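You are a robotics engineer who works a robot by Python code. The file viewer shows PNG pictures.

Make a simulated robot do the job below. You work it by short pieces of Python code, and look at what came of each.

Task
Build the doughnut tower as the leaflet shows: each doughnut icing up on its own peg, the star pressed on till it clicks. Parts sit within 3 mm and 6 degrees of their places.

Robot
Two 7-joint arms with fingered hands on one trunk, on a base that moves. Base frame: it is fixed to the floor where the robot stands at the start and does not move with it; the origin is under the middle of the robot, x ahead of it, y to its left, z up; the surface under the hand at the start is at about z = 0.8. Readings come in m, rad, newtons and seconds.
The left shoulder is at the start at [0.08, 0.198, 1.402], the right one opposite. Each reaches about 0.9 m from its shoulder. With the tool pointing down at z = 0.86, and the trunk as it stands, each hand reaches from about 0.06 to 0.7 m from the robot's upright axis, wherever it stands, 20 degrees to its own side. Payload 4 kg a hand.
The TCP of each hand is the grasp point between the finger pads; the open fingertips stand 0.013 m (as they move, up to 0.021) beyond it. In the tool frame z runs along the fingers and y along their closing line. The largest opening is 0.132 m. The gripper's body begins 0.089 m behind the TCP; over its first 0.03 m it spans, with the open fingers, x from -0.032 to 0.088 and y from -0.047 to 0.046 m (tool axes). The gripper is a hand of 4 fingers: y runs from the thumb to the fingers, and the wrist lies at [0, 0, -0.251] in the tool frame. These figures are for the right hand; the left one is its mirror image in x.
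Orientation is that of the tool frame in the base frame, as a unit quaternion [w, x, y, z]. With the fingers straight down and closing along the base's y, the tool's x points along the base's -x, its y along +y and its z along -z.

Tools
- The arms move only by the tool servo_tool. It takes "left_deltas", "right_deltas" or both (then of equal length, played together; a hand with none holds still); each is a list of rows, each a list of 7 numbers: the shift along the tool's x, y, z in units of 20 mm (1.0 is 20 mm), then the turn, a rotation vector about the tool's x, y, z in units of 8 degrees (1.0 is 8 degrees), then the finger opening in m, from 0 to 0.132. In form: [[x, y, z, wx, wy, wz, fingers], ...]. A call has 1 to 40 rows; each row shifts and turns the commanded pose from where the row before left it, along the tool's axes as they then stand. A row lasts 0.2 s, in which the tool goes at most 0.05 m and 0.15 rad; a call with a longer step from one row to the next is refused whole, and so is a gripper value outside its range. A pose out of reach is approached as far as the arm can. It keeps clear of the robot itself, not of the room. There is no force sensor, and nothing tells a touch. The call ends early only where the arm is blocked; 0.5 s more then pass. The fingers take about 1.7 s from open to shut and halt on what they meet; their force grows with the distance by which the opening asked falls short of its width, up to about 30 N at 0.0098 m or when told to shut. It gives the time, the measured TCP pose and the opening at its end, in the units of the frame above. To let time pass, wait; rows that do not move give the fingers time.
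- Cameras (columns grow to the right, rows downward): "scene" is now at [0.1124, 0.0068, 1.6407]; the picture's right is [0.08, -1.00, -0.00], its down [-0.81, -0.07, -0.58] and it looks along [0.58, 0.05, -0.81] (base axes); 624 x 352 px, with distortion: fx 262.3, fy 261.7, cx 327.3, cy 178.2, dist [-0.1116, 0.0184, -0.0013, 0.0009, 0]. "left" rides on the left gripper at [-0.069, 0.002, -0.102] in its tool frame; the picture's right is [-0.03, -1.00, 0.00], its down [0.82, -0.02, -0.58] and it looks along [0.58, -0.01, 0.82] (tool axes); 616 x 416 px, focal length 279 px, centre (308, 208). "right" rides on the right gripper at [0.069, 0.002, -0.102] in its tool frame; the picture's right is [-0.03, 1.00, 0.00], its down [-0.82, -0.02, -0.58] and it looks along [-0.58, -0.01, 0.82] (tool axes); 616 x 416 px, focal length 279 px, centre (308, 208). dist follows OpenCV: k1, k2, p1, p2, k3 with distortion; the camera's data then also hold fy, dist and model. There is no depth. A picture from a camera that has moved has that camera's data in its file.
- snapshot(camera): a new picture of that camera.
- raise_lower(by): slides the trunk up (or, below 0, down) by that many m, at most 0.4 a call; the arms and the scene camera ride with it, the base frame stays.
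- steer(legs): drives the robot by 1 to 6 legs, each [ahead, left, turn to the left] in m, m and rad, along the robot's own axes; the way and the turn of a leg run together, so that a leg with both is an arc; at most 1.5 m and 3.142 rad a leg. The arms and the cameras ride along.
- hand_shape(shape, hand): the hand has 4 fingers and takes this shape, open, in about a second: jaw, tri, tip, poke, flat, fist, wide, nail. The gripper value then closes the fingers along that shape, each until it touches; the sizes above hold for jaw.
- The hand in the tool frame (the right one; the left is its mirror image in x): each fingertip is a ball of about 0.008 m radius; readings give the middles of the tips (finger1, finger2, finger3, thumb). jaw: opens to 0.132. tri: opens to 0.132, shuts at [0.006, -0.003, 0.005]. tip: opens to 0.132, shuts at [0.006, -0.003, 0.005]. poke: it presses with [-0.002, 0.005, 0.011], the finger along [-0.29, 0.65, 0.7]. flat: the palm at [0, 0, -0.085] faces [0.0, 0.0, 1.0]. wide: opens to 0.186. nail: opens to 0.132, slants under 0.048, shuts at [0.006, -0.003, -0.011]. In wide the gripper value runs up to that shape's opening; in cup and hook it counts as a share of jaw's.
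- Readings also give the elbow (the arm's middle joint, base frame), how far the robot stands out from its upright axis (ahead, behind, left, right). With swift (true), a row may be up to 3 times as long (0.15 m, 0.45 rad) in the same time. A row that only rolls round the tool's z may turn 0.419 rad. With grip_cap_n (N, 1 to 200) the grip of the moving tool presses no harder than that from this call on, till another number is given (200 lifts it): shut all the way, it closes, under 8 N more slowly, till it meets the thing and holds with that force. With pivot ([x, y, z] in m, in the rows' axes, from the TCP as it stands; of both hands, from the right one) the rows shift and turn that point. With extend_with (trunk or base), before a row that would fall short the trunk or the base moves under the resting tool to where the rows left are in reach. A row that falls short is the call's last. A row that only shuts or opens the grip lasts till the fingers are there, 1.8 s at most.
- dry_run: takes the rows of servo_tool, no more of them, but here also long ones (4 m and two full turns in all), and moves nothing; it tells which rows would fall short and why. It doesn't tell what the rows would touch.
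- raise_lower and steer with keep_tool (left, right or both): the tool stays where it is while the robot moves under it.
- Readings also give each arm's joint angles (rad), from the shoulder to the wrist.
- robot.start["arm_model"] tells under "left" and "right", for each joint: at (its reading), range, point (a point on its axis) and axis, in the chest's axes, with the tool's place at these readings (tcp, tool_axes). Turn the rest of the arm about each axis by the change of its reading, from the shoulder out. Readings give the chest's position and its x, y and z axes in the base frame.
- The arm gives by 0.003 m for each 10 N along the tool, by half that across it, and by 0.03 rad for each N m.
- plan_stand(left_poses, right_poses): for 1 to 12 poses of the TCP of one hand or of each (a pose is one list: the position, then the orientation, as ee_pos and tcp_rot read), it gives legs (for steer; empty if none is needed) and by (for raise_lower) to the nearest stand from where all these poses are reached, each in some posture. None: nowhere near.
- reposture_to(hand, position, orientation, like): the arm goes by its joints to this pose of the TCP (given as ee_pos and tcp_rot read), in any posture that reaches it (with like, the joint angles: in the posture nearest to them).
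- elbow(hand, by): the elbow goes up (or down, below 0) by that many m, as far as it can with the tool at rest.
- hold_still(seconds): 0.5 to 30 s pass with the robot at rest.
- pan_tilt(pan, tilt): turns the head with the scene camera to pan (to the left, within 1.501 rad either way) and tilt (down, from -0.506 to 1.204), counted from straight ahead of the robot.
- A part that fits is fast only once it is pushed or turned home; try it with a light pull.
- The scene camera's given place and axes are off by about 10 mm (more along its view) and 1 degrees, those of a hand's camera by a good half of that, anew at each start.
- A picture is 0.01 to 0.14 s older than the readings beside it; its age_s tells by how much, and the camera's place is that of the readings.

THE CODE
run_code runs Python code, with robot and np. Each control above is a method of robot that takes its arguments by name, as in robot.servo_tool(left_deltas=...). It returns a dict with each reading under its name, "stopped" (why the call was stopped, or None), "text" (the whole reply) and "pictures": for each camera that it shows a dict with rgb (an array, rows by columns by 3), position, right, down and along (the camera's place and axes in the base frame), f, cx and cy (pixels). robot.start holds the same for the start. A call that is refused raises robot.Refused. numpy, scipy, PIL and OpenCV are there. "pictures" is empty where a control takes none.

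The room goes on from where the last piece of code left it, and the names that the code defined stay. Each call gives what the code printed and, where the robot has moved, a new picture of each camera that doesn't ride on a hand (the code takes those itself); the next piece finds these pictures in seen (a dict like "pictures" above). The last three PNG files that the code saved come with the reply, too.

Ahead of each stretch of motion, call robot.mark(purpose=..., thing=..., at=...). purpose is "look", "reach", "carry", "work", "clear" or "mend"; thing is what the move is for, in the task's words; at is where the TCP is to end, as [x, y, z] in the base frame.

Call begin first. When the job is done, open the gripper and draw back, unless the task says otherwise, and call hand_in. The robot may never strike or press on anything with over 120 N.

Request:
begin()

```text
The code runs in /workdir/runs/start0.
time: 0.0
left_ee_pos: [0.3643, 0.1365, 0.9866]
left_tcp_rot: [-0.001, 0.0, 1.0, -0.001]
left_grip_width: 0.1317
left_shape: jaw
left_fingertips: [[-0.0178, 0.0736, 0.0044], [0.0178, 0.0737, 0.005], [0.0179, -0.0737, 0.0052], [-0.0183, -0.0738, 0.0049]]
left_joint angles: [-0.213, -0.792, 1.302, 1.454, 2.096, 2.578, -2.403]
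left_elbow: [0.0721, 0.2024, 1.1554]
right_ee_pos: [0.348, -0.172, 1.0511]
right_tcp_rot: [0.0, 0.0, 1.0, -0.001]
right_grip_width: 0.1318
right_shape: jaw
right_fingertips: [[0.0175, 0.0739, 0.0057], [-0.0182, 0.0743, 0.0047], [-0.018, -0.0742, 0.0044], [0.0183, -0.0731, 0.0049]]
right_joint angles: [-0.094, -1.007, 1.6, 1.463, 1.864, 2.841, 0.387]
right_elbow: [0.0605, -0.1978, 1.1948]
trunk travel left (down, up): [-0.811, 0.029]
robot x, y, heading: [-0.0036, 0.0021, -0.001]
stands out: [0.458, 0.275, 0.287, 0.275]
chest position: [0.0012, -0.0009, 1.4022]
chest axes: [[1.0, 0.0, -0.0008], [0.0, 1.0, 0.0001], [0.0008, -0.0001, 1.0]]
head pan, tilt: [0.086, 0.949]
at 0 s; pictures: scene
```

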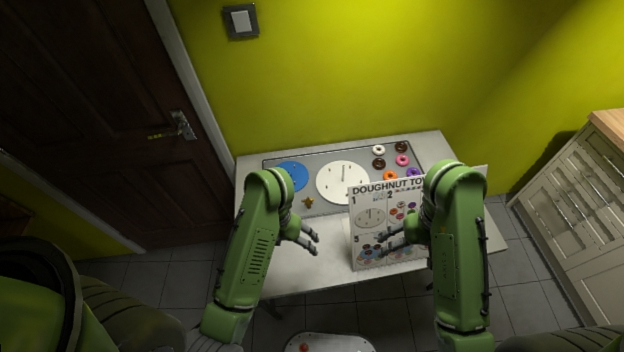

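```python
from PIL import Image
import numpy as np, cv2
print(robot.start.keys())
def save(p,name,scale=2,crop=None):
    im=Image.fromarray(p['rgb'])
    if crop: im=im.crop(crop)
    im=im.resize((int(im.width*scale),int(im.height*scale)),Image.LANCZOS); im.save(name)
s=robot.snapshot(camera='scene'); print(s.keys(), s['text'])
ps=s['pictures']['scene']; print({k:v for k,v in ps.items() if k!='rgb'})
save(ps,'s.png',5,(220,120,520,300))
pl=robot.snapshot(camera='left')['pictures']['left']; pr=robot.snapshot(camera='right')['pictures']['right']
save(pl,'l.png'); save(pr,'r.png')
print({k:v for k,v in pl.items() if k!='rgb'});print({k:v for k,v in pr.items() if k!='rgb'})
print(robot.start['arm_model'])
```

```text
dict_keys(['stopped', 'text', 'time', 'left_ee_pos', 'left_tcp_rot', 'left_grip_width', 'left_shape', 'left_fingertips', 'left_joint angles', 'left_elbow', 'right_ee_pos', 'right_tcp_rot', 'right_grip_width', 'right_shape', 'right_fingertips', 'right_joint angles', 'right_elbow', 'trunk travel left (down, up)', 'robot x, y, heading', 'stands out', 'chest position', 'chest axes', 'head pan, tilt', 'pictures', 'arm_model'])
dict_keys(['stopped', 'text', 'taken', 'pictures']) taken
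{'position': array([0.1124, 0.0068, 1.6407]), 'right': array([ 8.480e-02, -9.964e-01, -1.000e-04]), 'down': array([-0.811, -0.069, -0.581]), 'along': array([ 0.5789,  0.0494, -0.8139]), 'f': 262.3, 'cx': 327.3, 'cy': 178.2, 'fy': 261.7, 'dist': array([-0.1116,  0.0184, -0.0013,  0.0009,  0.    ]), 'model': 'radial', 'age_s': 0.03}
{'position': array([0.4313, 0.1371, 1.0903]), 'right': array([ 2.720e-02, -9.997e-01,  2.000e-04]), 'down': array([-0.8157, -0.0221,  0.5781]), 'along': array([-0.5779, -0.0159, -0.8159]), 'f': 278.6, 'cx': 308.0, 'cy': 208.0, 'age_s': 0.028}
{'position': array([ 0.2793, -0.1717,  1.1537]), 'right': array([0.025 , 0.9997, 0.0012]), 'down': array([ 0.8169, -0.0211,  0.5764]), 'along': array([ 0.5762, -0.0134, -0.8172]), 'f': 278.6, 'cx': 308.0, 'cy': 208.0, 'age_s': 0.034}
{'left': {'at': [-0.21363, -0.79168, 1.30132, 1.45438, 2.09614, 2.57715, -2.40245], 'range': [[-1.8675, 1.8675], [-1.15192, 2.16421], [-0.45379, 1.65806], [0.03491, 2.56563], [-2.86234, 2.86234], [-2.86234, 2.86234], [-3.00197, 3.00197]], 'point': [[0.0788, 0.1976, 0.1002], [0.0789, 0.1976, 0.0002], [-0.0378, 0.2229, -0.1179], [0.0731, 0.1989, -0.2468], [0.1747, 0.1768, -0.2426], [0.362, 0.1362, -0.1629], [0.362, 0.1362, -0.2329]], 'axis': [[-0.0008, 0.0001, 1.0], [-0.212, -0.9773, -0.0001], [-0.212, -0.9773, -0.0001], [-0.212, -0.9773, -0.0001], [-0.9023, 0.1958, -0.384], [-0.6404, 0.5833, 0.4997], [-0.0007, 0.0, 1.0]], 'slides': [False, False, False, False, False, False, False], 'tcp': [0.3621, 0.1362, -0.4143], 'tool_axes': [[-1.0, 0.0, -0.0007], [0.0, 1.0, 0.0], [0.0007, 0.0, -1.0]]}, 'right': {'at': [-0.09425, -1.00705, 1.59959, 1.46328, 1.86401, 2.84192, 0.38746], 'range': [[-1.8675, 1.8675], [-1.15192, 2.16421], [-0.45379, 1.65806], [0.03491, 2.56563], [-2.86234, 2.86234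], [-2.86234, 2.86234], [-3.00197, 3.00197]], 'point': [[0.0788, -0.1974, 0.1003], [0.0789, -0.1974, 0.0002], [-0.0624, -0.2108, -0.0897], [0.0609, -0.1992, -0.2087], [0.1636, -0.1895, -0.195], [0.3462, -0.1722, -0.0981], [0.3463, -0.1722, -0.1681]], 'axis': [[0.0008, -0.0001, -1.0], [0.0941, -0.9956, 0.0001], [0.0941, -0.9956, 0.0001], [0.0941, -0.9956, 0.0001], [0.8803, 0.0833, 0.4671], [0.8022, 0.3272, -0.4994], [0.001, 0.0, -1.0]], 'slides': [False, False, False, False, False, False, False], 'tcp': [0.3465, -0.1722, -0.3494], 'tool_axes': [[-1.0, 0.0, -0.001], [0.0001, 1.0, 0.0], [0.001, 0.0, -1.0]]}}
at 0 s; pictures: s.png, l.png, r.png
```

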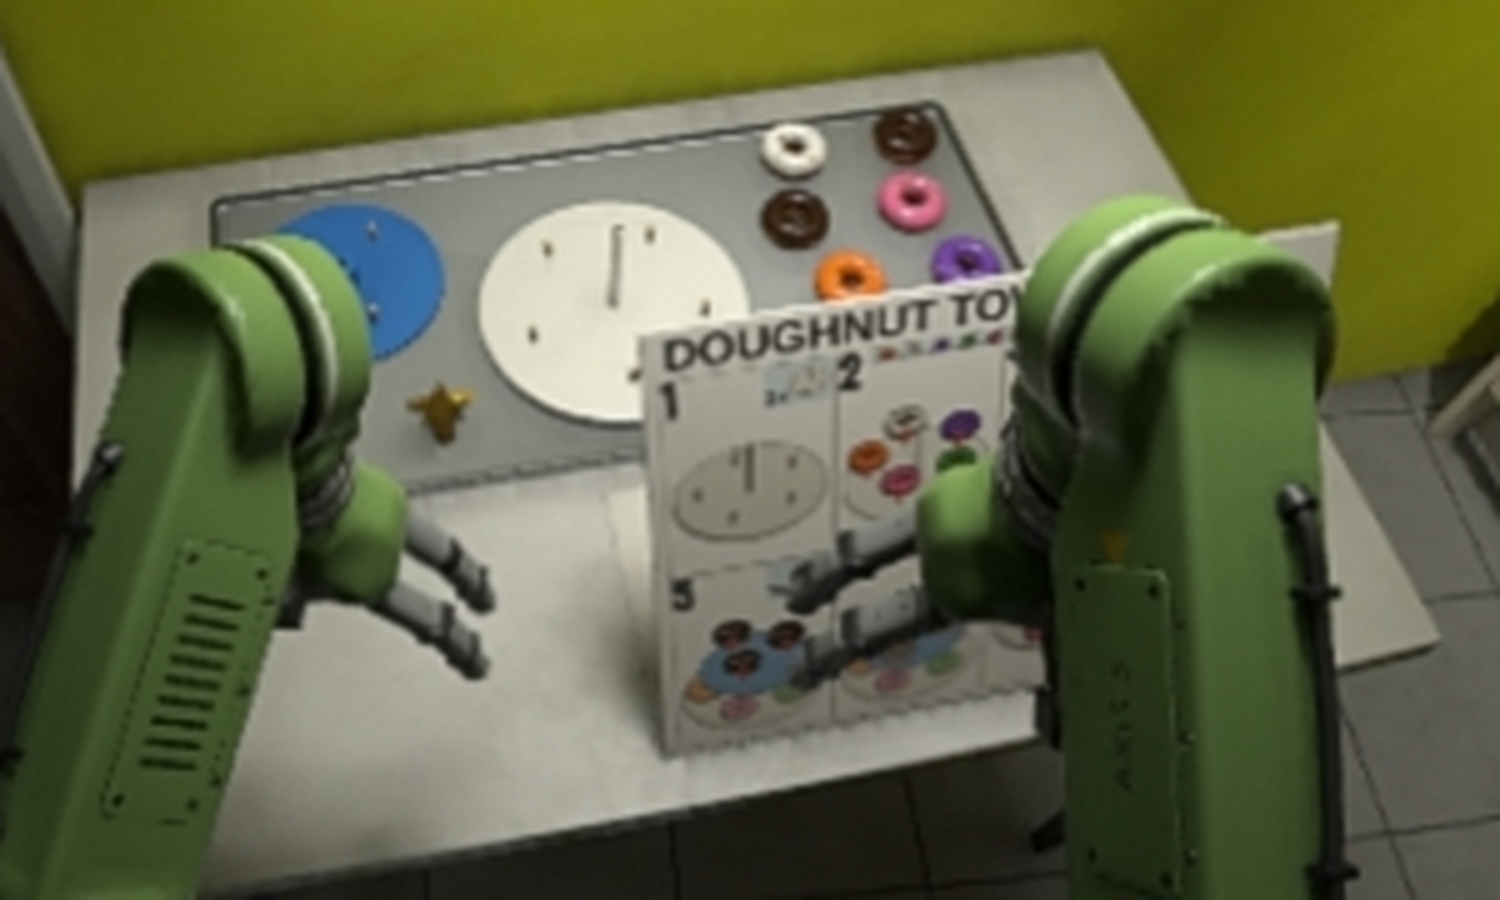

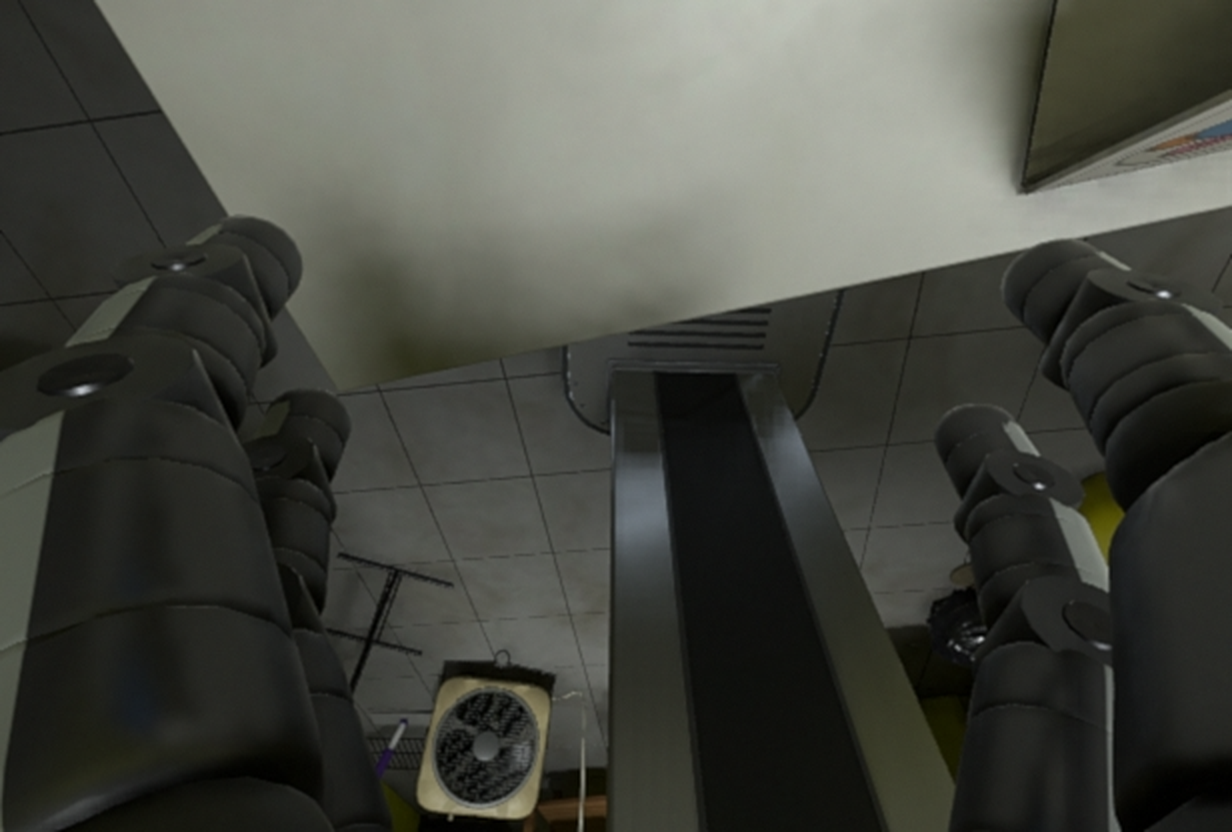

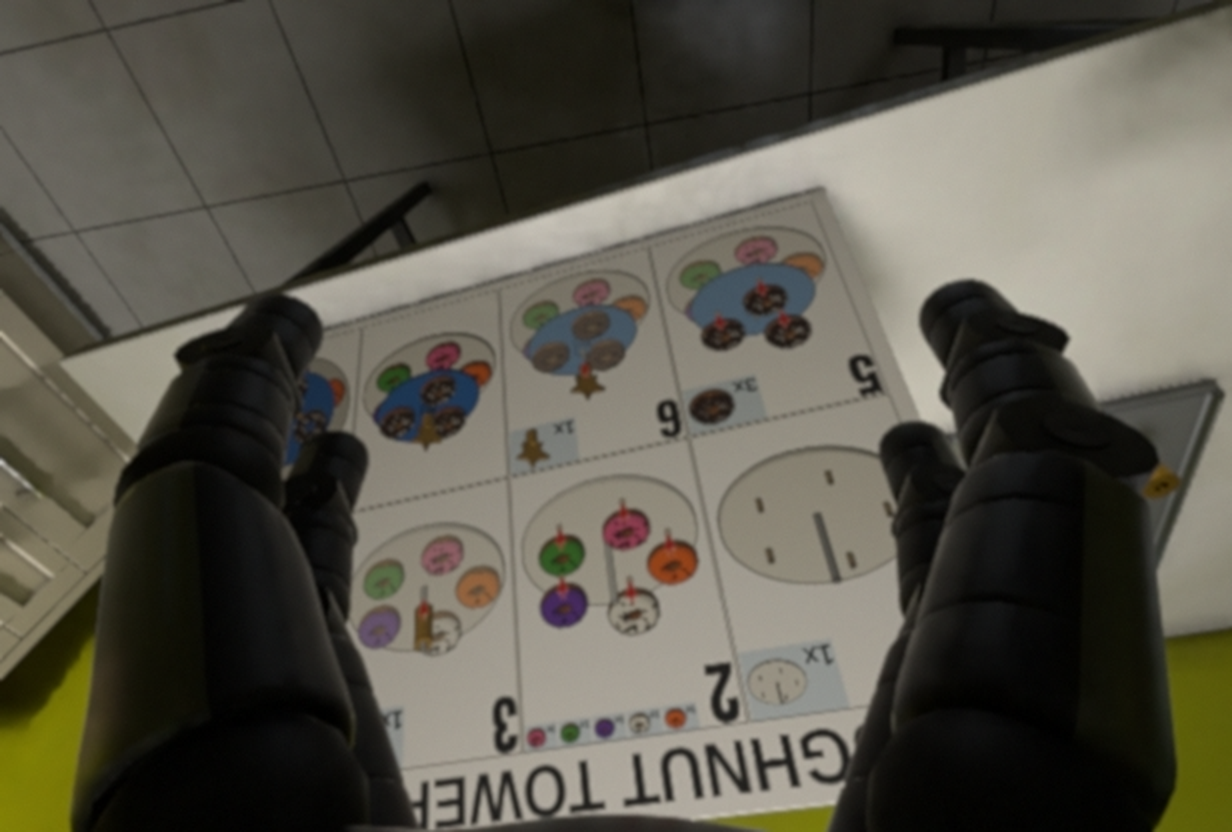

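```python
im=Image.fromarray(pr['rgb']).rotate(180)
im.crop((150,0,490,340)).resize((1530,1530),Image.BICUBIC).save('r.png')
Image.fromarray(pr['rgb']).save('start_r_raw.png')
save(ps,'s.png',3)
```

```text
at 0 s; pictures: r.png, start_r_raw.png, s.png
```

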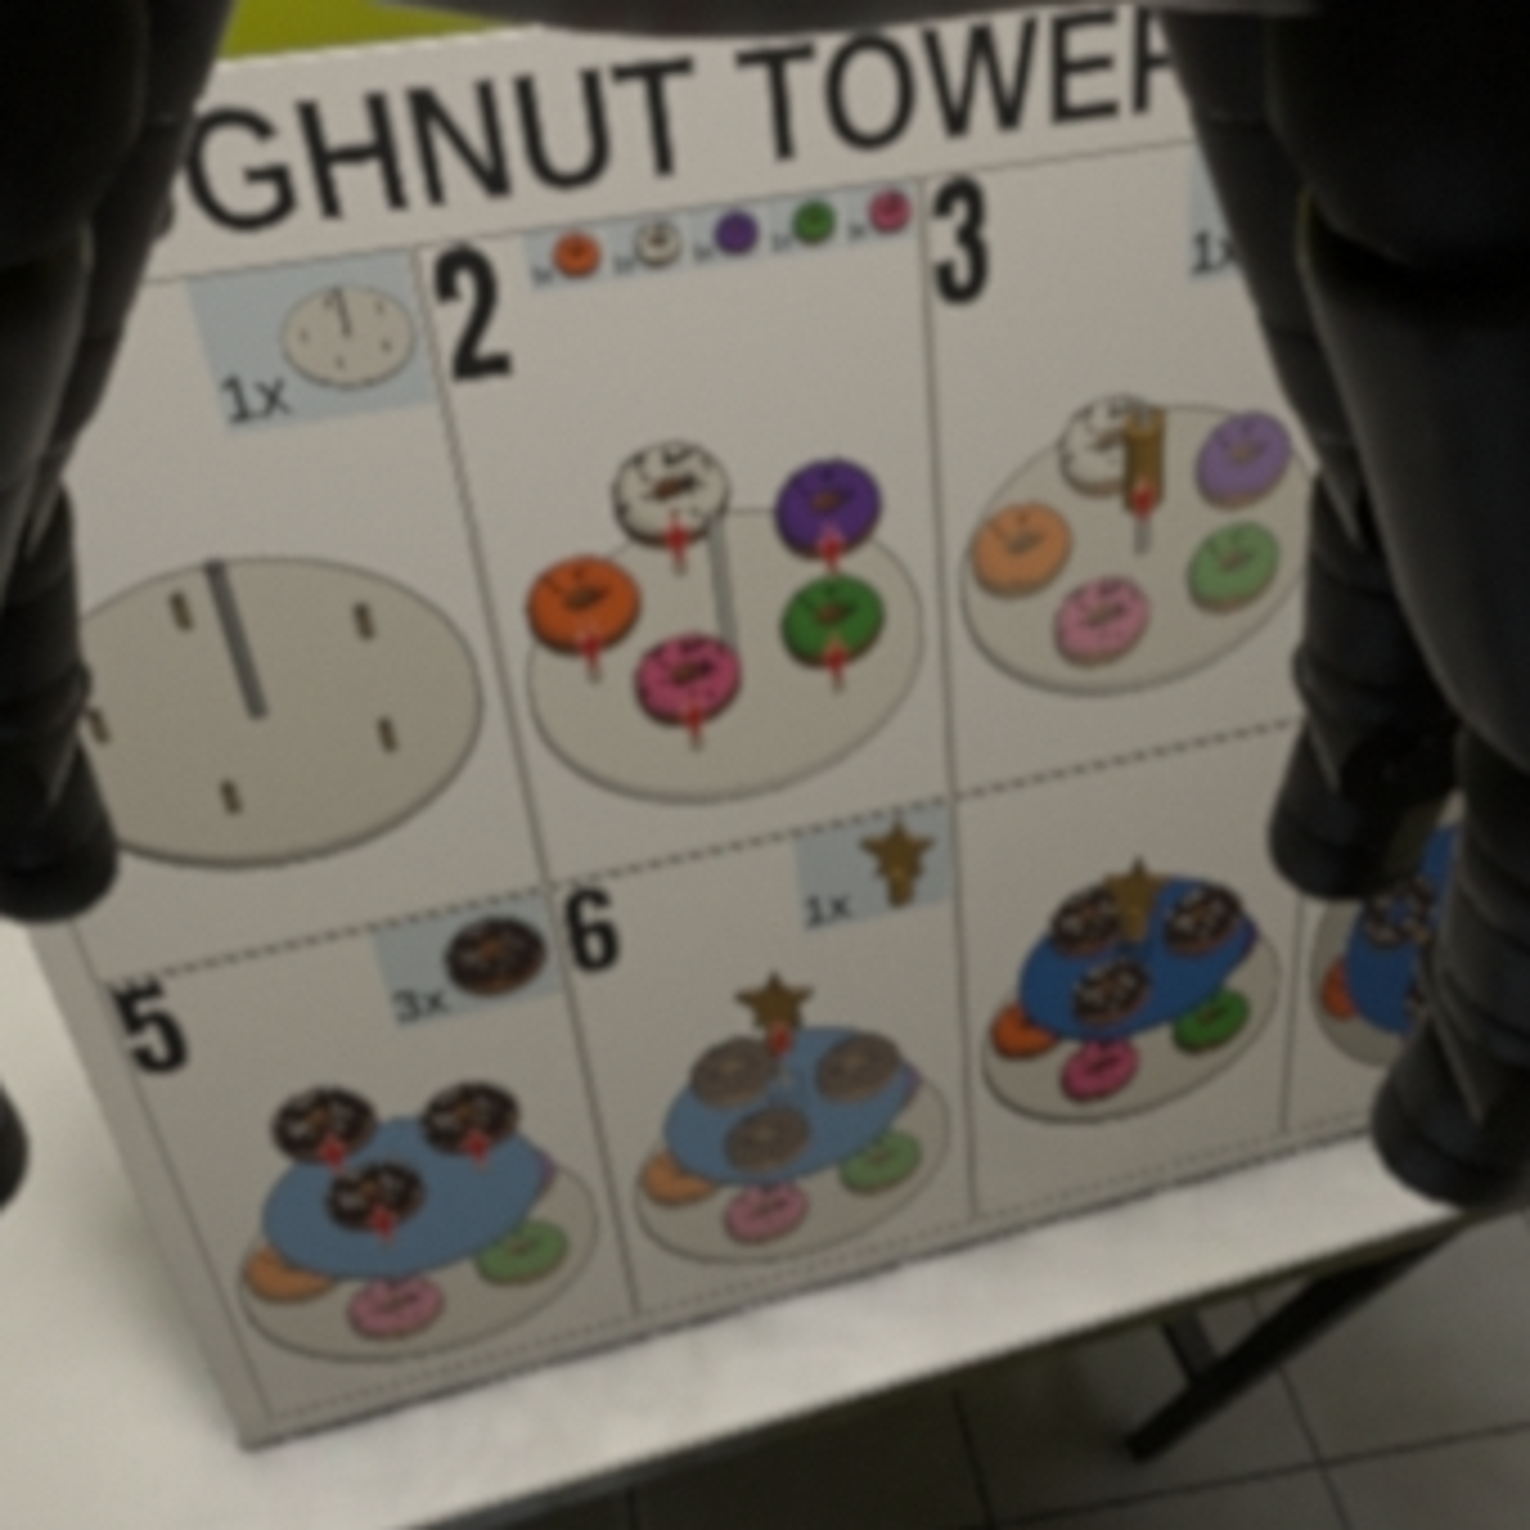

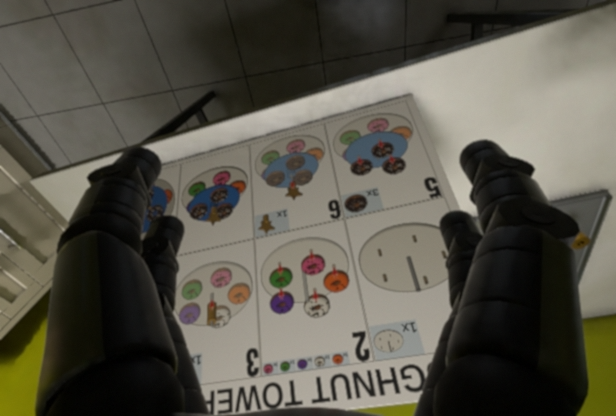

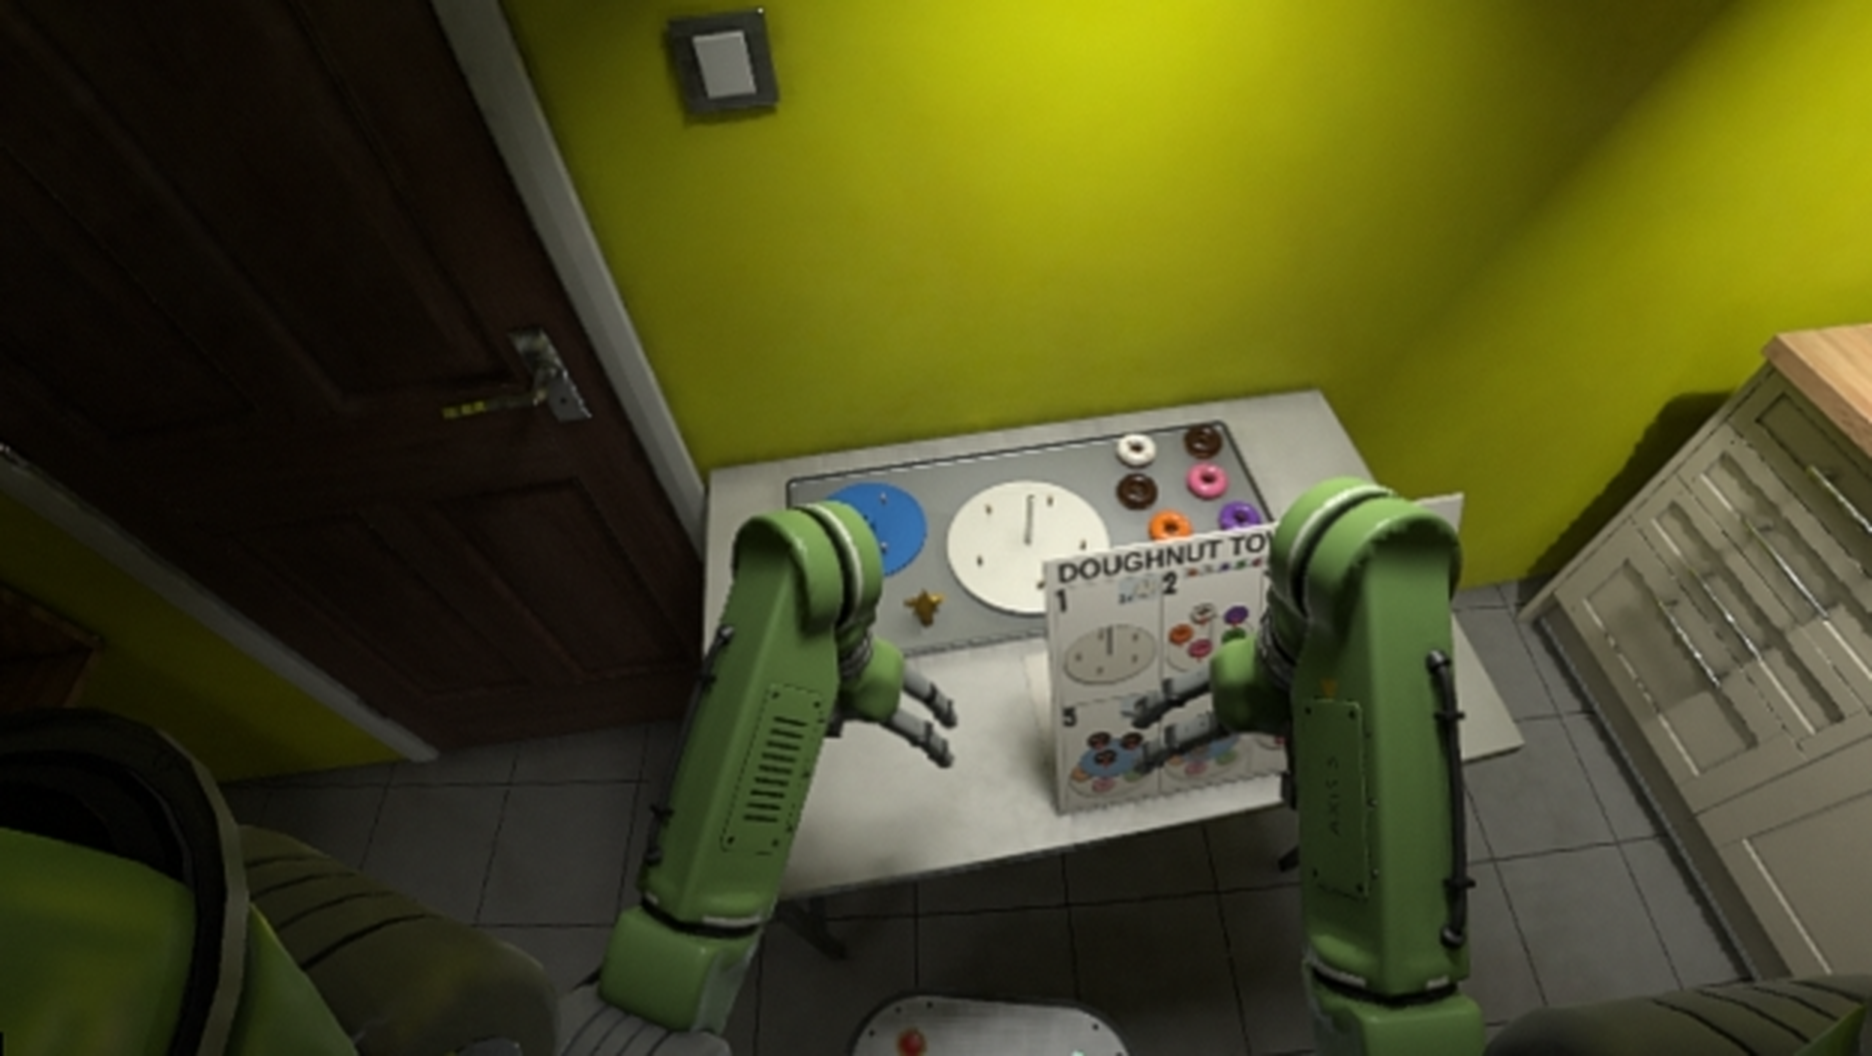

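```python
from scipy.spatial.transform import Rotation as Rot
def ray(p,u,v):
    fy=p.get('fy',p['f'])
    if 'dist' in p and p['dist'] is not None:
        K=np.array([[p['f'],0,p['cx']],[0,fy,p['cy']],[0,0,1.]])
        x,y=cv2.undistortPointsIter(np.array([[[u,v]]],float),K,np.array(p['dist'],float),None,None,(3,50,1e-9))[0,0]
    else: x,y=(u-p['cx'])/p['f'],(v-p['cy'])/fy
    d=np.array(p['right'])*x+np.array(p['down'])*y+np.array(p['along'])
    return np.array(p['position']),d/np.linalg.norm(d)
def onz(p,u,v,z):
    o,d=ray(p,u,v); return o+d*(z-o[2])/d[2]
def proj(p,X):
    X=np.atleast_2d(X)-np.array(p['position'])
    c=np.stack([X@p['right'],X@p['down'],X@p['along']],1)
    x=c[:,0]/c[:,2];y=c[:,1]/c[:,2]
    if 'dist' in p and p['dist'] is not None:
        k1,k2,p1,p2,k3=p['dist'];r2=x*x+y*y;k=1+k1*r2+k2*r2*r2+k3*r2**3
        x,y=x*k+2*p1*x*y+p2*(r2+2*x*x), y*k+p1*(r2+2*y*y)+2*p2*x*y
    return np.stack([p['cx']+p['f']*x,p['cy']+p.get('fy',p['f'])*y],1)
def tri(obs):
    A=np.zeros((3,3));b=np.zeros(3)
    rs=[ray(*o) for o in obs]
    for o,d in rs:
        M=np.eye(3)-np.outer(d,d);A+=M;b+=M@o
    X=np.linalg.solve(A,b)
    return X,[np.linalg.norm(np.cross(X-o,d)) for o,d in rs]
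np.set_printoptions(precision=4,suppress=True,linewidth=160)
def S5(u,v): return (220+u/5-0.5,120+v/5-0.5)
for n,(u,v),z in [('base',(612,305),.81),('white',(794,148),.82),('brown1',(905,135),.82),('brown2',(795,218),.82),('pink',(912,200),.82),('orange',(850,280),.82),('purple',(966,265),.82),('star',(442,410),.83),('blue',(350,280),.81),('tableFL',(85,185),.8),('tableFR',(1100,50),.8),('tableNR',(1438,642),.8),('leafBL',(668,755),.8),('trayFL',(215,205),.81),('trayFR',(935,102),.81),('trayN',(500,475),.81),('baseL',(478,315),.81),('baseR',(748,305),.81),('near',(400,862),.8)]:
    print(n,onz(ps,*S5(u,v),z))
print('leaf BL',tri([(ps,*S5(668,755)),(pr,411,94),(pl,512,96)]))
print('leaf 2',tri([(ps,*S5(850,372)),(pr,616-150-472/4.5,416-312/4.5)]))
print('leaf 5',tri([(ps,*S5(682,595)),(pr,616-150-150/4.5,416-1030/4.5)]))
print('leaf T',tri([(ps,*S5(918,315)),(pr,616-150-655/4.5,416-115/4.5)]))
```

```text
base [0.6971 0.     0.81  ]
white [ 0.8641 -0.1439  0.82  ]
brown1 [ 0.8877 -0.2393  0.82  ]
brown2 [ 0.7881 -0.1424  0.82  ]
pink [ 0.8156 -0.2393  0.82  ]
orange [ 0.7295 -0.1837  0.82  ]
purple [ 0.7522 -0.277   0.82  ]
star [0.5809 0.1164 0.83  ]
blue [0.7036 0.2064 0.81  ]
tableFL [0.7906 0.4522 0.8   ]
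tableFR [ 1.033  -0.4397  0.8   ]
tableNR [ 0.4644 -0.5915  0.8   ]
leafBL [ 0.3563 -0.0547  0.8   ]
trayFL [0.77  0.331 0.81 ]
trayFR [ 0.9394 -0.2724  0.81  ]
trayN [0.5428 0.0714 0.81  ]
baseL [0.679  0.1023 0.81  ]
baseR [ 0.706  -0.1052  0.81  ]
near [0.2758 0.1064 0.8   ]
leaf BL (array([ 0.3618, -0.0556,  0.8092]), [np.float64(0.008004328209787448), np.float64(0.0032069384071263217), np.float64(0.009332044950431145)])
leaf 2 (array([ 0.5084, -0.1323,  1.0302]), [np.float64(0.0007756128716166231), np.float64(0.0007756128716167337)])
leaf 5 (array([ 0.4201, -0.0521,  0.9181]), [np.float64(0.0030551764812752633), np.float64(0.0030551764812751505)])
leaf T (array([ 0.5341, -0.167 ,  1.0526]), [np.float64(0.0008123500997107251), np.float64(0.0008123500997107806)])
at 0 s; pictures: none, as the robot has not moved
```

```python
def hplane(p,a,b):
    o,d1=ray(p,*a);_,d2=ray(p,*b);n=np.cross(d1,d2);return o,n/np.linalg.norm(n)
o,n1=hplane(pl,(306,190),(305,410)); o,n2=hplane(pl,(389,185),(480,410))
print(n1,n2)
for x in [-0.2,-0.15,-0.1,-0.05,0,0.05,0.1]:
    print(x,[o[1]-(n[0]*(x-o[0])+n[2]*(0.8-o[2]))/n[1] for n in (n1,n2)])
for z in [0.15,0.2,0.25,0.3,0.35]:
    print(z,'scene base front',onz(ps,330,333,z),onz(ps,286,350,z),onz(ps,374,350,z),'colfoot',onz(pl,306,183,z),onz(pl,389,183,z),'basesides',onz(pl,283,175,z),onz(pl,421,147,z))
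print('feet',onz(ps,281,318,0.02),onz(ps,262,300,0.02),onz(ps,428,288,0.02),onz(pr,448,18,0.02),onz(pr,540,18,0.02),onz(pr,214,93,0.02),onz(pr,150,137,0.02))
def gam(p,g=0.5): 
    q=dict(p);q['rgb']=(255*(p['rgb']/255.)**g).astype(np.uint8);return q
save(gam(ps),'s.png',6,(220,260,480,352)); save(gam(pr),'r.png',2.5,(0,0,616,220)); 
```

```text
[-0.0192  0.9998  0.0033] [-0.4834  0.875  -0.0274]
-0.2 [np.float64(0.12592879191694356), np.float64(-0.22073863411365446)]
-0.15 [np.float64(0.12688881057285423), np.float64(-0.19311745935814273)]
-0.1 [np.float64(0.12784882922876492), np.float64(-0.16549628460263094)]
-0.05 [np.float64(0.1288088478846756), np.float64(-0.1378751098471192)]
0 [np.float64(0.12976886654058628), np.float64(-0.11025393509160741)]
0.05 [np.float64(0.13072888519649695), np.float64(-0.08263276033609565)]
0.1 [np.float64(0.13168890385240764), np.float64(-0.05501158558058386)]
0.15 scene base front [0.2127 0.0023 0.15  ] [0.1139 0.2123 0.15  ] [ 0.1506 -0.2205  0.15  ] colfoot [-0.1158  0.1298  0.15  ] [-0.1071 -0.1929  0.15  ] basesides [-0.083   0.2184  0.15  ] [ 0.0439 -0.2785  0.15  ]
0.2 scene base front [0.2093 0.0024 0.2   ] [0.1138 0.2054 0.2   ] [ 0.1494 -0.2129  0.2   ] colfoot [-0.0867  0.1302  0.2   ] [-0.0784 -0.1754  0.2   ] basesides [-0.0557  0.214   0.2   ] [ 0.0645 -0.2564  0.2   ]
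0.25 scene base front [0.2059 0.0026 0.25  ] [0.1138 0.1985 0.25  ] [ 0.1481 -0.2052  0.25  ] colfoot [-0.0576  0.1306  0.25  ] [-0.0498 -0.1578  0.25  ] basesides [-0.0283  0.2097  0.25  ] [ 0.0851 -0.2343  0.25  ]
0.3 scene base front [0.2026 0.0027 0.3   ] [0.1137 0.1916 0.3   ] [ 0.1468 -0.1976  0.3   ] colfoot [-0.0285  0.131   0.3   ] [-0.0212 -0.1403  0.3   ] basesides [-0.001   0.2054  0.3   ] [ 0.1057 -0.2122  0.3   ]
0.35 scene base front [0.1992 0.0029 0.35  ] [0.1137 0.1847 0.35  ] [ 0.1455 -0.19    0.35  ] colfoot [0.0006 0.1313 0.35  ] [ 0.0075 -0.1227  0.35  ] basesides [0.0264 0.2011 0.35  ] [ 0.1263 -0.1901  0.35  ]
feet [0.273  0.2836 0.02  ] [0.3587 0.4114 0.02  ] [ 0.5055 -0.5666  0.02  ] [0.309 0.3   0.02 ] [0.3167 0.6097 0.02  ] [ 0.5269 -0.539   0.02  ] [ 0.6951 -0.8473  0.02  ]
at 0 s; pictures: s.png, r.png
```

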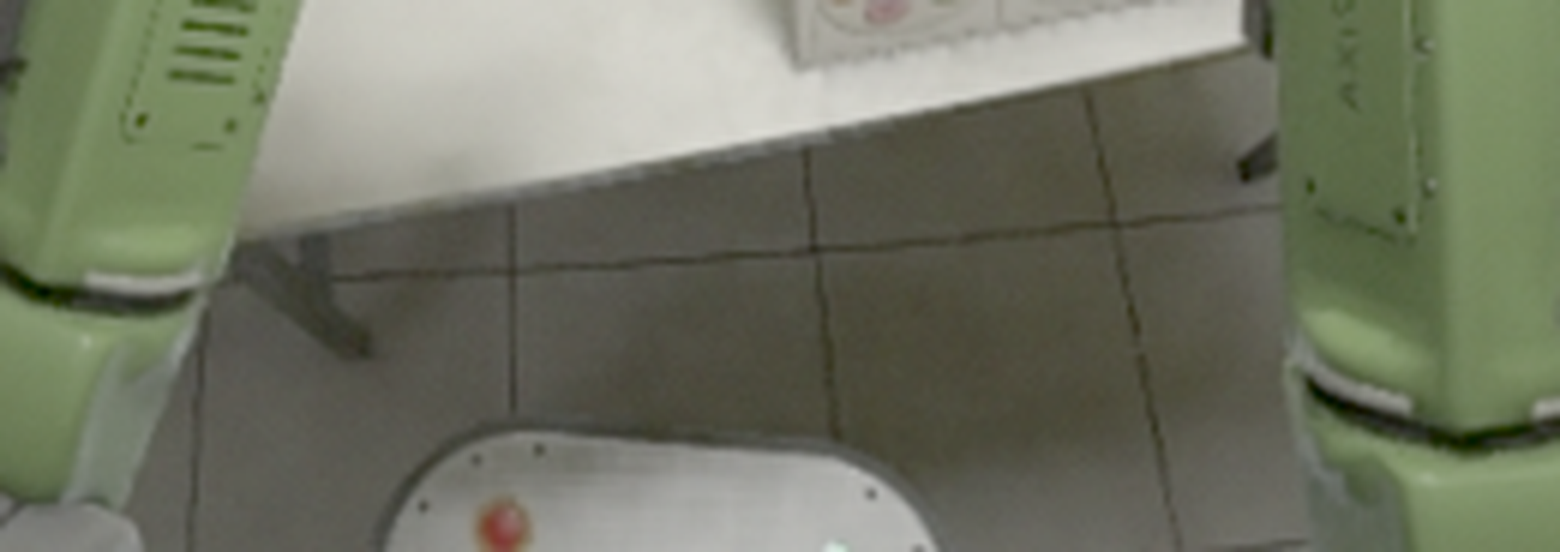

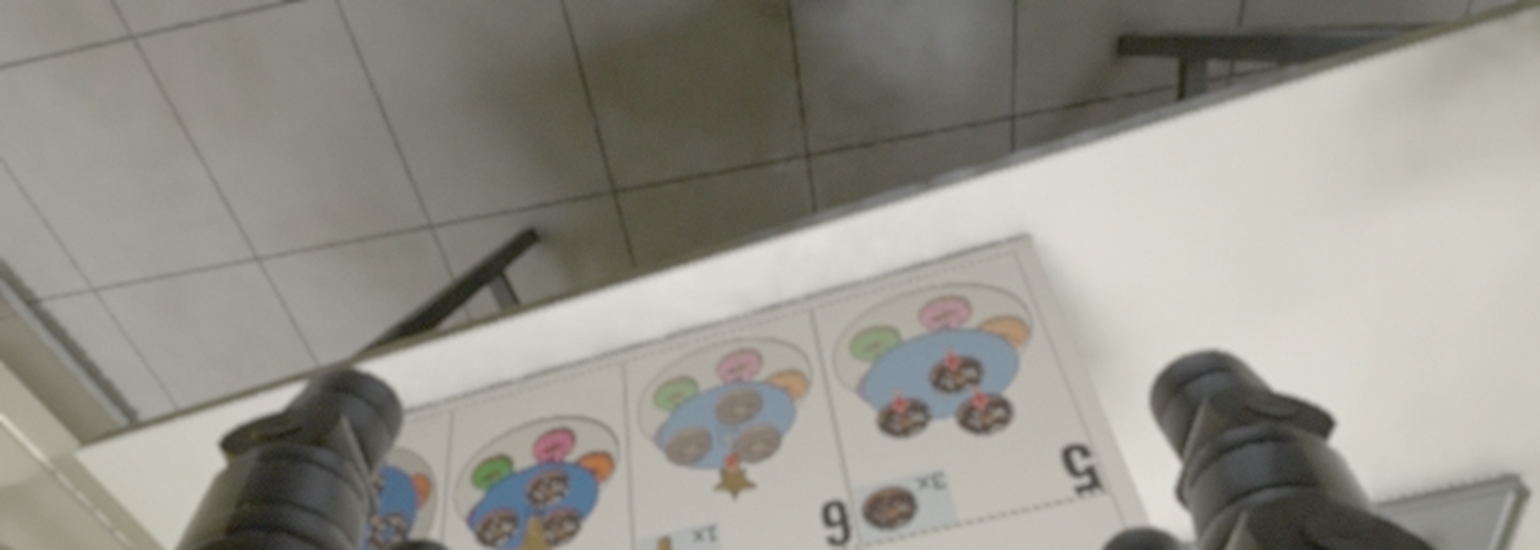

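```python
TH=np.radians(15.1); U=np.array([np.cos(TH),np.sin(TH),0]); V=np.array([-np.sin(TH),np.cos(TH),0]); Z=np.array([0,0,1.])
def W(u,v,z): return u*U+v*V+z*Z
def T(X): X=np.array(X); return np.stack([X@U,X@V,X@Z],-1)
def q2R(q): return Rot.from_quat([q[1],q[2],q[3],q[0]]).as_matrix()
def R2q(R): x,y,z,w=Rot.from_matrix(R).as_quat(); return [w,x,y,z]
RD=np.diag([-1.,1,-1])
def Rz(a): return Rot.from_rotvec([0,0,a]).as_matrix()
def down(deg): return Rz(TH+np.radians(deg))@RD   # yaw in the table frame
st=dict(robot.start)
cmd={}
def sync(h):
    cmd[h]=[np.array(st[h+'_ee_pos'],float),q2R(st[h+'_tcp_rot']),min(0.132,float(st[h+'_grip_width']))]
for h in ('left','right'): sync(h); cmd[h][2]=0.132
def upd(r):
    global st
    for k,v in r.items():
        if k not in('pictures','text'): st[k]=v
    if r.get('stopped'): print('STOPPED:',r['stopped'])
    return r
AM=robot.start['arm_model']
def fk(h,q,state=None):
    s=state or st
    m=AM[h]; M=np.eye(4); pts=[];axs=[]
    for i in range(7):
        p=np.array(m['point'][i]);a=np.array(m['axis'][i]);a=a/np.linalg.norm(a)
        pts.append(M[:3,:3]@p+M[:3,3]);axs.append(M[:3,:3]@a)
        R=Rot.from_rotvec(a*(q[i]-m['at'][i])).as_matrix();A=np.eye(4);A[:3,:3]=R;A[:3,3]=p-R@p;M=M@A
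    tcp=M[:3,:3]@np.array(m['tcp'])+M[:3,3];Rt=M[:3,:3]@np.array(m['tool_axes']).T
    C=np.array(s['chest axes']).T;c=np.array(s['chest position'])
    return np.array(pts)@C.T+c,np.array(axs)@C.T,C@tcp+c,C@Rt
def poses_to_rows(h,poses,start=None):
    p,R,g=start or cmd[h];rows=[]
    for P,Q,G in poses:
        d=R.T@(P-p)/0.02;w=Rot.from_matrix(R.T@Q).as_rotvec()/np.radians(8)
        rows.append([*map(float,d),*map(float,w),float(G)]);p,R=P,Q
    return rows
def path(h,way,vmax=0.04,wmax=0.13,blend=0.04,acc=0.014,n=None,start=None,vend=None):
    """way: list of (pos,R,grip); corners rounded; eased speed"""
    way=[tuple(start or cmd[h])]+[tuple(w) for w in way]
    L=[max(np.linalg.norm(b[0]-a[0]),np.linalg.norm(Rot.from_matrix(a[1].T@b[1]).as_rotvec())*vmax/wmax,1e-5) for a,b in zip(way,way[1:])]
    S=np.r_[0,np.cumsum(L)]
    def lin(s):
        i=int(min(max(np.searchsorted(S,s)-1,0),len(L)-1));t=(s-S[i])/L[i];a,b=way[i],way[i+1]
        return a[0]+(b[0]-a[0])*t,a[1]@Rot.from_rotvec(Rot.from_matrix(a[1].T@b[1]).as_rotvec()*t).as_matrix(),a[2]+(b[2]-a[2])*t
    def mix(a,b,t): return a[0]+(b[0]-a[0])*t,a[1]@Rot.from_rotvec(Rot.from_matrix(a[1].T@b[1]).as_rotvec()*t).as_matrix(),a[2]+(b[2]-a[2])*t
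    def at(s):
        for i in range(1,len(L)):
            r=min(blend,L[i-1]/2,L[i]/2)
            if abs(s-S[i])<r:
                t=(s-S[i]+r)/(2*r);return mix(mix(lin(S[i]-r),way[i],t),mix(way[i],lin(S[i]+r),t),t)
        return lin(s)
    ae=vend or acc
    N=n or 1
    while True:
        v=np.array([min(vmax,acc*(k+1),ae*(N-k)) for k in range(N)])
        if n or v.sum()>=S[-1]-1e-9: break
        N+=1
    ss=np.cumsum(v)/v.sum()*S[-1]
    out=[at(s) for s in ss[:-1]]+[way[-1]]
    return out
def go(left=None,right=None,**kw):
    a={};P={'left':left,'right':right};N=max(len(x) for x in P.values() if x)
    for h in P:
        if P[h]:
            P[h]=list(P[h])+[P[h][-1]]*(N-len(P[h]));a[h+'_deltas']=poses_to_rows(h,P[h])
    r=upd(robot.servo_tool(**a,**kw))
    for h in P:
        if P[h]:
            cmd[h]=[np.array(P[h][-1][0]),np.array(P[h][-1][1]),P[h][-1][2]]
            e=np.array(st[h+'_ee_pos'])-cmd[h][0];w=Rot.from_matrix(q2R(st[h+'_tcp_rot'])@cmd[h][1].T).as_rotvec()
            print(h,'uvz',T(st[h+'_ee_pos']),'err mm',T(e*1000).round(1),'deg',np.degrees(T(w)).round(2),'grip',st[h+'_grip_width'],'q',st[h+'_joint angles'],'elbow',T(st[h+'_elbow']),'t',st['time'])
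    return r
def dry(left=None,right=None):
    a={}
    for h,P in (('left',left),('right',right)):
        if P:a[h+'_deltas']=poses_to_rows(h,P)
    print(robot.dry_run(**a)['text'])
shots=[]
def snap(c,tag=''):
    p=dict(robot.snapshot(camera=c)['pictures'][c]);p['cam']=c;p['tag']=tag;p['st']=dict(st);p['id']=len(shots);shots.append(p);return p
for p,c in ((ps,'scene'),(pl,'left'),(pr,'right')):
    p['cam']=c;p['tag']='start';p['st']=dict(st);p['id']=len(shots);shots.append(p)
for h in('left','right'):
    pts,axs,tcp,Rt=fk(h,st[h+'_joint angles']);print(pts,tcp,st[h+'_ee_pos'])
from scipy.optimize import least_squares
def ik(h,P,R,pitch,q0,state=None):
    lo,hi=np.array(AM[h]['range']).T
    def f(q):
        pts,axs,tcp,Rt=fk(h,q,state)
        return np.r_[(tcp-P)*10,Rot.from_matrix(Rt@R.T).as_rotvec(),0.05*(q[1]+q[2]+q[3]-pitch)]
    r=least_squares(f,np.clip(q0,lo+1e-3,hi-1e-3),bounds=(lo,hi));return r.x,np.linalg.norm(r.fun[:6])
S2={'chest position':W(.2,-.2,1.402),'chest axes':Rz(TH).T}
for name,X in [('near',W(.585,-.45,.82)),('far',W(.796,-.46,.82)),('peg',W(.62,-.22,.83)),('pegfar',W(.73,-.13,.83)),('hi',W(.55,-.42,1.13))]:
    for pitch in (0.3,0.7,1.1,1.5,2.0):
        q,e=ik('right',X,down(0),pitch,st['right_joint angles'],S2);pts,axs,_,_=fk('right',q,S2)
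        if e<0.01: print(name,pitch,q.round(2),round(e,3),'elbow',T(pts[3]),'j5',T(pts[4]),'wrist',T(pts[5]))
```

```text
[[ 0.0801  0.1967  1.5024]
 [ 0.0801  0.1967  1.4024]
 [-0.0367  0.2219  1.2844]
 [ 0.0741  0.198   1.1554]
 [ 0.1757  0.176   1.1596]
 [ 0.3631  0.1355  1.2391]
 [ 0.363   0.1355  1.1691]] [0.3629 0.1354 0.9877] [0.3643, 0.1365, 0.9866]
[[ 0.0801 -0.1983  1.5024]
 [ 0.0801 -0.1983  1.4023]
 [-0.0613 -0.2117  1.3125]
 [ 0.062  -0.2001  1.1935]
 [ 0.1647 -0.1904  1.2071]
 [ 0.3474 -0.1732  1.3039]
 [ 0.3474 -0.1732  1.2339]] [ 0.3476 -0.1733  1.0526] [0.348, -0.172, 1.0511]
near 0.3 [ 0.17 -0.79  1.66  0.37  2.71  1.48  0.97] 0.001 elbow [ 0.3117 -0.4031  1.2032] j5 [ 0.3914 -0.4168  1.1377] wrist [ 0.5851 -0.45    1.0712]
near 0.7 [ 0.17 -0.79  1.66  0.37  2.71  1.48  0.97] 0.001 elbow [ 0.3116 -0.4031  1.2032] j5 [ 0.3914 -0.4168  1.1377] wrist [ 0.585  -0.45    1.0712]
near 1.1 [ 0.17 -0.79  1.66  0.37  2.71  1.48  0.97] 0.0 elbow [ 0.3115 -0.4031  1.2032] j5 [ 0.3913 -0.4168  1.1377] wrist [ 0.585  -0.45    1.0713]
near 1.5 [ 0.17 -0.61  1.06  1.06  2.57  1.81  0.83] 0.0 elbow [ 0.2875 -0.3989  1.1285] j5 [ 0.381  -0.415   1.0857] wrist [ 0.585  -0.45    1.0713]
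near 2.0 [ 0.17  0.01 -0.21  1.92  2.41  2.13  0.67] 0.0 elbow [ 0.2823 -0.398   1.0625] j5 [ 0.3827 -0.4153  1.041 ] wrist [ 0.585  -0.45    1.0713]
far 0.3 [0.12 0.53 0.61 0.03 2.74 1.4  1.05] 0.001 elbow [ 0.5299 -0.4278  1.2208] j5 [ 0.6058 -0.437   1.1503] wrist [ 0.7962 -0.4601  1.0712]
far 0.7 [0.12 0.53 0.62 0.03 2.74 1.4  1.05] 0.001 elbow [ 0.5297 -0.4278  1.2207] j5 [ 0.6057 -0.437   1.1502] wrist [ 0.7961 -0.46    1.0713]
far 1.1 [0.12 0.53 0.62 0.03 2.74 1.4  1.05] 0.0 elbow [ 0.5295 -0.4278  1.2207] j5 [ 0.6055 -0.437   1.1502] wrist [ 0.796  -0.46    1.0713]
far 1.5 [ 0.12  0.71 -0.21  0.94  2.61  1.74  0.92] 0.0 elbow [ 0.5    -0.4242  1.1456] j5 [ 0.5916 -0.4353  1.0975] wrist [ 0.7959 -0.46    1.0713]
far 2.0 [ 0.12  0.71 -0.21  0.94  2.61  1.74  0.92] 0.002 elbow [ 0.4996 -0.4242  1.1453] j5 [ 0.5913 -0.4353  1.0973] wrist [ 0.7956 -0.46    1.0714]
peg 0.3 [-0.48 -0.37  1.56  0.03  2.72  1.46  1.63] 0.001 elbow [ 0.3756 -0.3472  1.2173] j5 [ 0.4465 -0.3104  1.1507] wrist [ 0.6199 -0.2201  1.0813]
peg 0.7 [-0.48 -0.37  1.56  0.03  2.72  1.46  1.63] 0.0 elbow [ 0.3756 -0.3472  1.2173] j5 [ 0.4465 -0.3103  1.1507] wrist [ 0.6199 -0.2201  1.0813]
peg 1.1 [-0.48 -0.37  1.56  0.03  2.72  1.46  1.63] 0.0 elbow [ 0.3757 -0.3472  1.2173] j5 [ 0.4466 -0.3103  1.1507] wrist [ 0.62   -0.22    1.0813]
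peg 1.5 [-0.48 -0.33  1.03  0.8   2.57  1.81  1.48] 0.0 elbow [ 0.3523 -0.3594  1.1386] j5 [ 0.4364 -0.3156  1.0958] wrist [ 0.62   -0.22    1.0813]
peg 2.0 [-0.48  0.23 -0.21  1.7   2.41  2.13  1.31] 0.0 elbow [ 0.3476 -0.3618  1.0714] j5 [ 0.438  -0.3148  1.0503] wrist [ 0.6199 -0.22    1.0813]
pegfar 0.3 [-0.54  0.52  0.64  0.03  2.73  1.43  1.7 ] 0.001 elbow [ 0.4964 -0.2685  1.2244] j5 [ 0.5637 -0.2287  1.1557] wrist [ 0.7302 -0.1299  1.0812]
pegfar 0.7 [-0.54  0.52  0.65  0.03  2.73  1.43  1.7 ] 0.001 elbow [ 0.4963 -0.2686  1.2243] j5 [ 0.5636 -0.2287  1.1556] wrist [ 0.7301 -0.1299  1.0813]
pegfar 1.1 [-0.54  0.52  0.65  0.03  2.73  1.43  1.7 ] 0.0 elbow [ 0.4961 -0.2687  1.2242] j5 [ 0.5634 -0.2288  1.1556] wrist [ 0.73   -0.13    1.0813]
pegfar 1.5 [-0.54  0.72 -0.21  0.96  2.59  1.78  1.56] 0.0 elbow [ 0.4719 -0.2831  1.147 ] j5 [ 0.5524 -0.2354  1.1015] wrist [ 0.73   -0.13    1.0813]
pegfar 2.0 [-0.54  0.72 -0.21  0.97  2.59  1.78  1.55] 0.001 elbow [ 0.4715 -0.2833  1.1466] j5 [ 0.5521 -0.2356  1.1013] wrist [ 0.7297 -0.1302  1.0814]
at 0 s; pictures: none, as the robot has not moved
```

```python
Lp=path('left',[(W(.52,.05,1.10),down(90),0.132)],wmax=0.14)
Rp=path('right',[(W(.29,-.40,1.14),down(-15.1),0.132)],n=len(Lp))
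print(len(Lp)); dry(Lp,Rp)
```

```text
16
right hand would fall short: row 4, 5, 6, 7, 8, 9, 10, 11, 12, 13, 14, 15, 16 (row 4: joint 3, 6 at its end (1 is at the shoulder); short by 0.013 m and 0.0 rad; no clear posture reaches the last pose from here; it does with the base -0.141 m ahead and 0.141 to the left; it does with the tool turned by [0.0, -0.524, 0.0] rad about the base axes; with extend_with the robot looks for a place from which the rows are in reach)
left fingertips at the last pose, as now bent (base frame): [[0.411, 0.181, 1.096], [0.421, 0.146, 1.096], [0.564, 0.185, 1.096], [0.554, 0.22, 1.096]]
right fingertips at the last pose, as now bent (base frame): [[0.366, -0.237, 1.136], [0.402, -0.237, 1.136], [0.402, -0.385, 1.136], [0.366, -0.385, 1.136]]
at 0 s; pictures: scene
```

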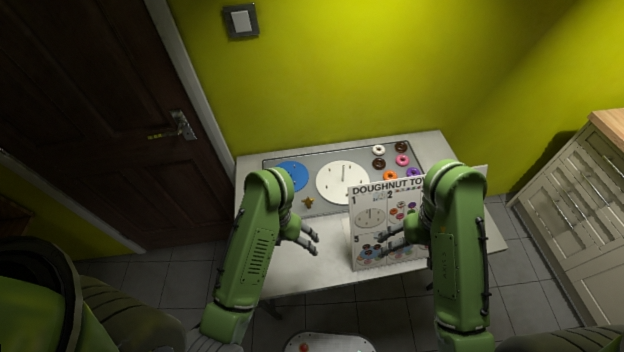

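```python
robot.mark(purpose='reach',thing='tower parts on the tray (trunk up to clear the leaflet)',at=list(W(.52,.05,1.10)))
r=upd(robot.raise_lower(by=0.029)); print(r['text'])
for h in ('left','right'): sync(h); cmd[h][2]=0.132
p3=snap('right','raised')
Lp=path('left',[(W(.52,.05,1.10),down(90),0.132)],wmax=0.14)
r=go(left=Lp); print(r['pictures'].keys())
p4=snap('left','wait'); p5=snap('scene','wait')
save(p4,'l.png',2.5); save(p5,'s.png',5,(220,120,520,300)); save(p3,'r.png',2)
```

```text
time: 1.0
left_ee_pos: [0.3639, 0.1363, 1.0157]
left_tcp_rot: [-0.002, 0.0, 1.0, -0.001]
left_grip_width: 0.1317
left_shape: jaw
left_fingertips: [[-0.0178, 0.0736, 0.0044], [0.0178, 0.0737, 0.005], [0.0179, -0.0737, 0.0052], [-0.0183, -0.0738, 0.0049]]
left_joint angles: [-0.215, -0.801, 1.318, 1.447, 2.096, 2.576, -2.402]
left_elbow: [0.0754, 0.1981, 1.1849]
right_ee_pos: [0.3493, -0.1721, 1.0804]
right_tcp_rot: [-0.001, 0.0, 1.0, -0.001]
right_grip_width: 0.1318
right_shape: jaw
right_fingertips: [[0.0175, 0.0739, 0.0057], [-0.0182, 0.0743, 0.0047], [-0.018, -0.0742, 0.0044], [0.0183, -0.0731, 0.0049]]
right_joint angles: [-0.096, -1.012, 1.611, 1.459, 1.859, 2.848, 0.384]
right_elbow: [0.0623, -0.198, 1.2223]
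trunk travel left (down, up): [-0.84, 0.0]
robot x, y, heading: [-0.0036, 0.0021, -0.001]
stands out: [0.458, 0.275, 0.287, 0.275]
chest position: [0.001, -0.0004, 1.4289]
chest axes: [[1.0, 0.0, -0.0008], [0.0, 1.0, 0.0001], [0.0008, -0.0001, 1.0]]
head pan, tilt: [0.086, 0.949]
left uvz [0.519  0.05   1.1013] err mm [-1.   0.   1.3] deg [ 0.05 -0.25 -0.15] grip 0.1317 q [-0.035, -0.302, 1.478, 0.885, 1.864, 2.838, -0.977] elbow [0.2425 0.135  1.2397] t 5.1
dict_keys([])
at 5 s; pictures: scene, l.png, s.png, r.png
```

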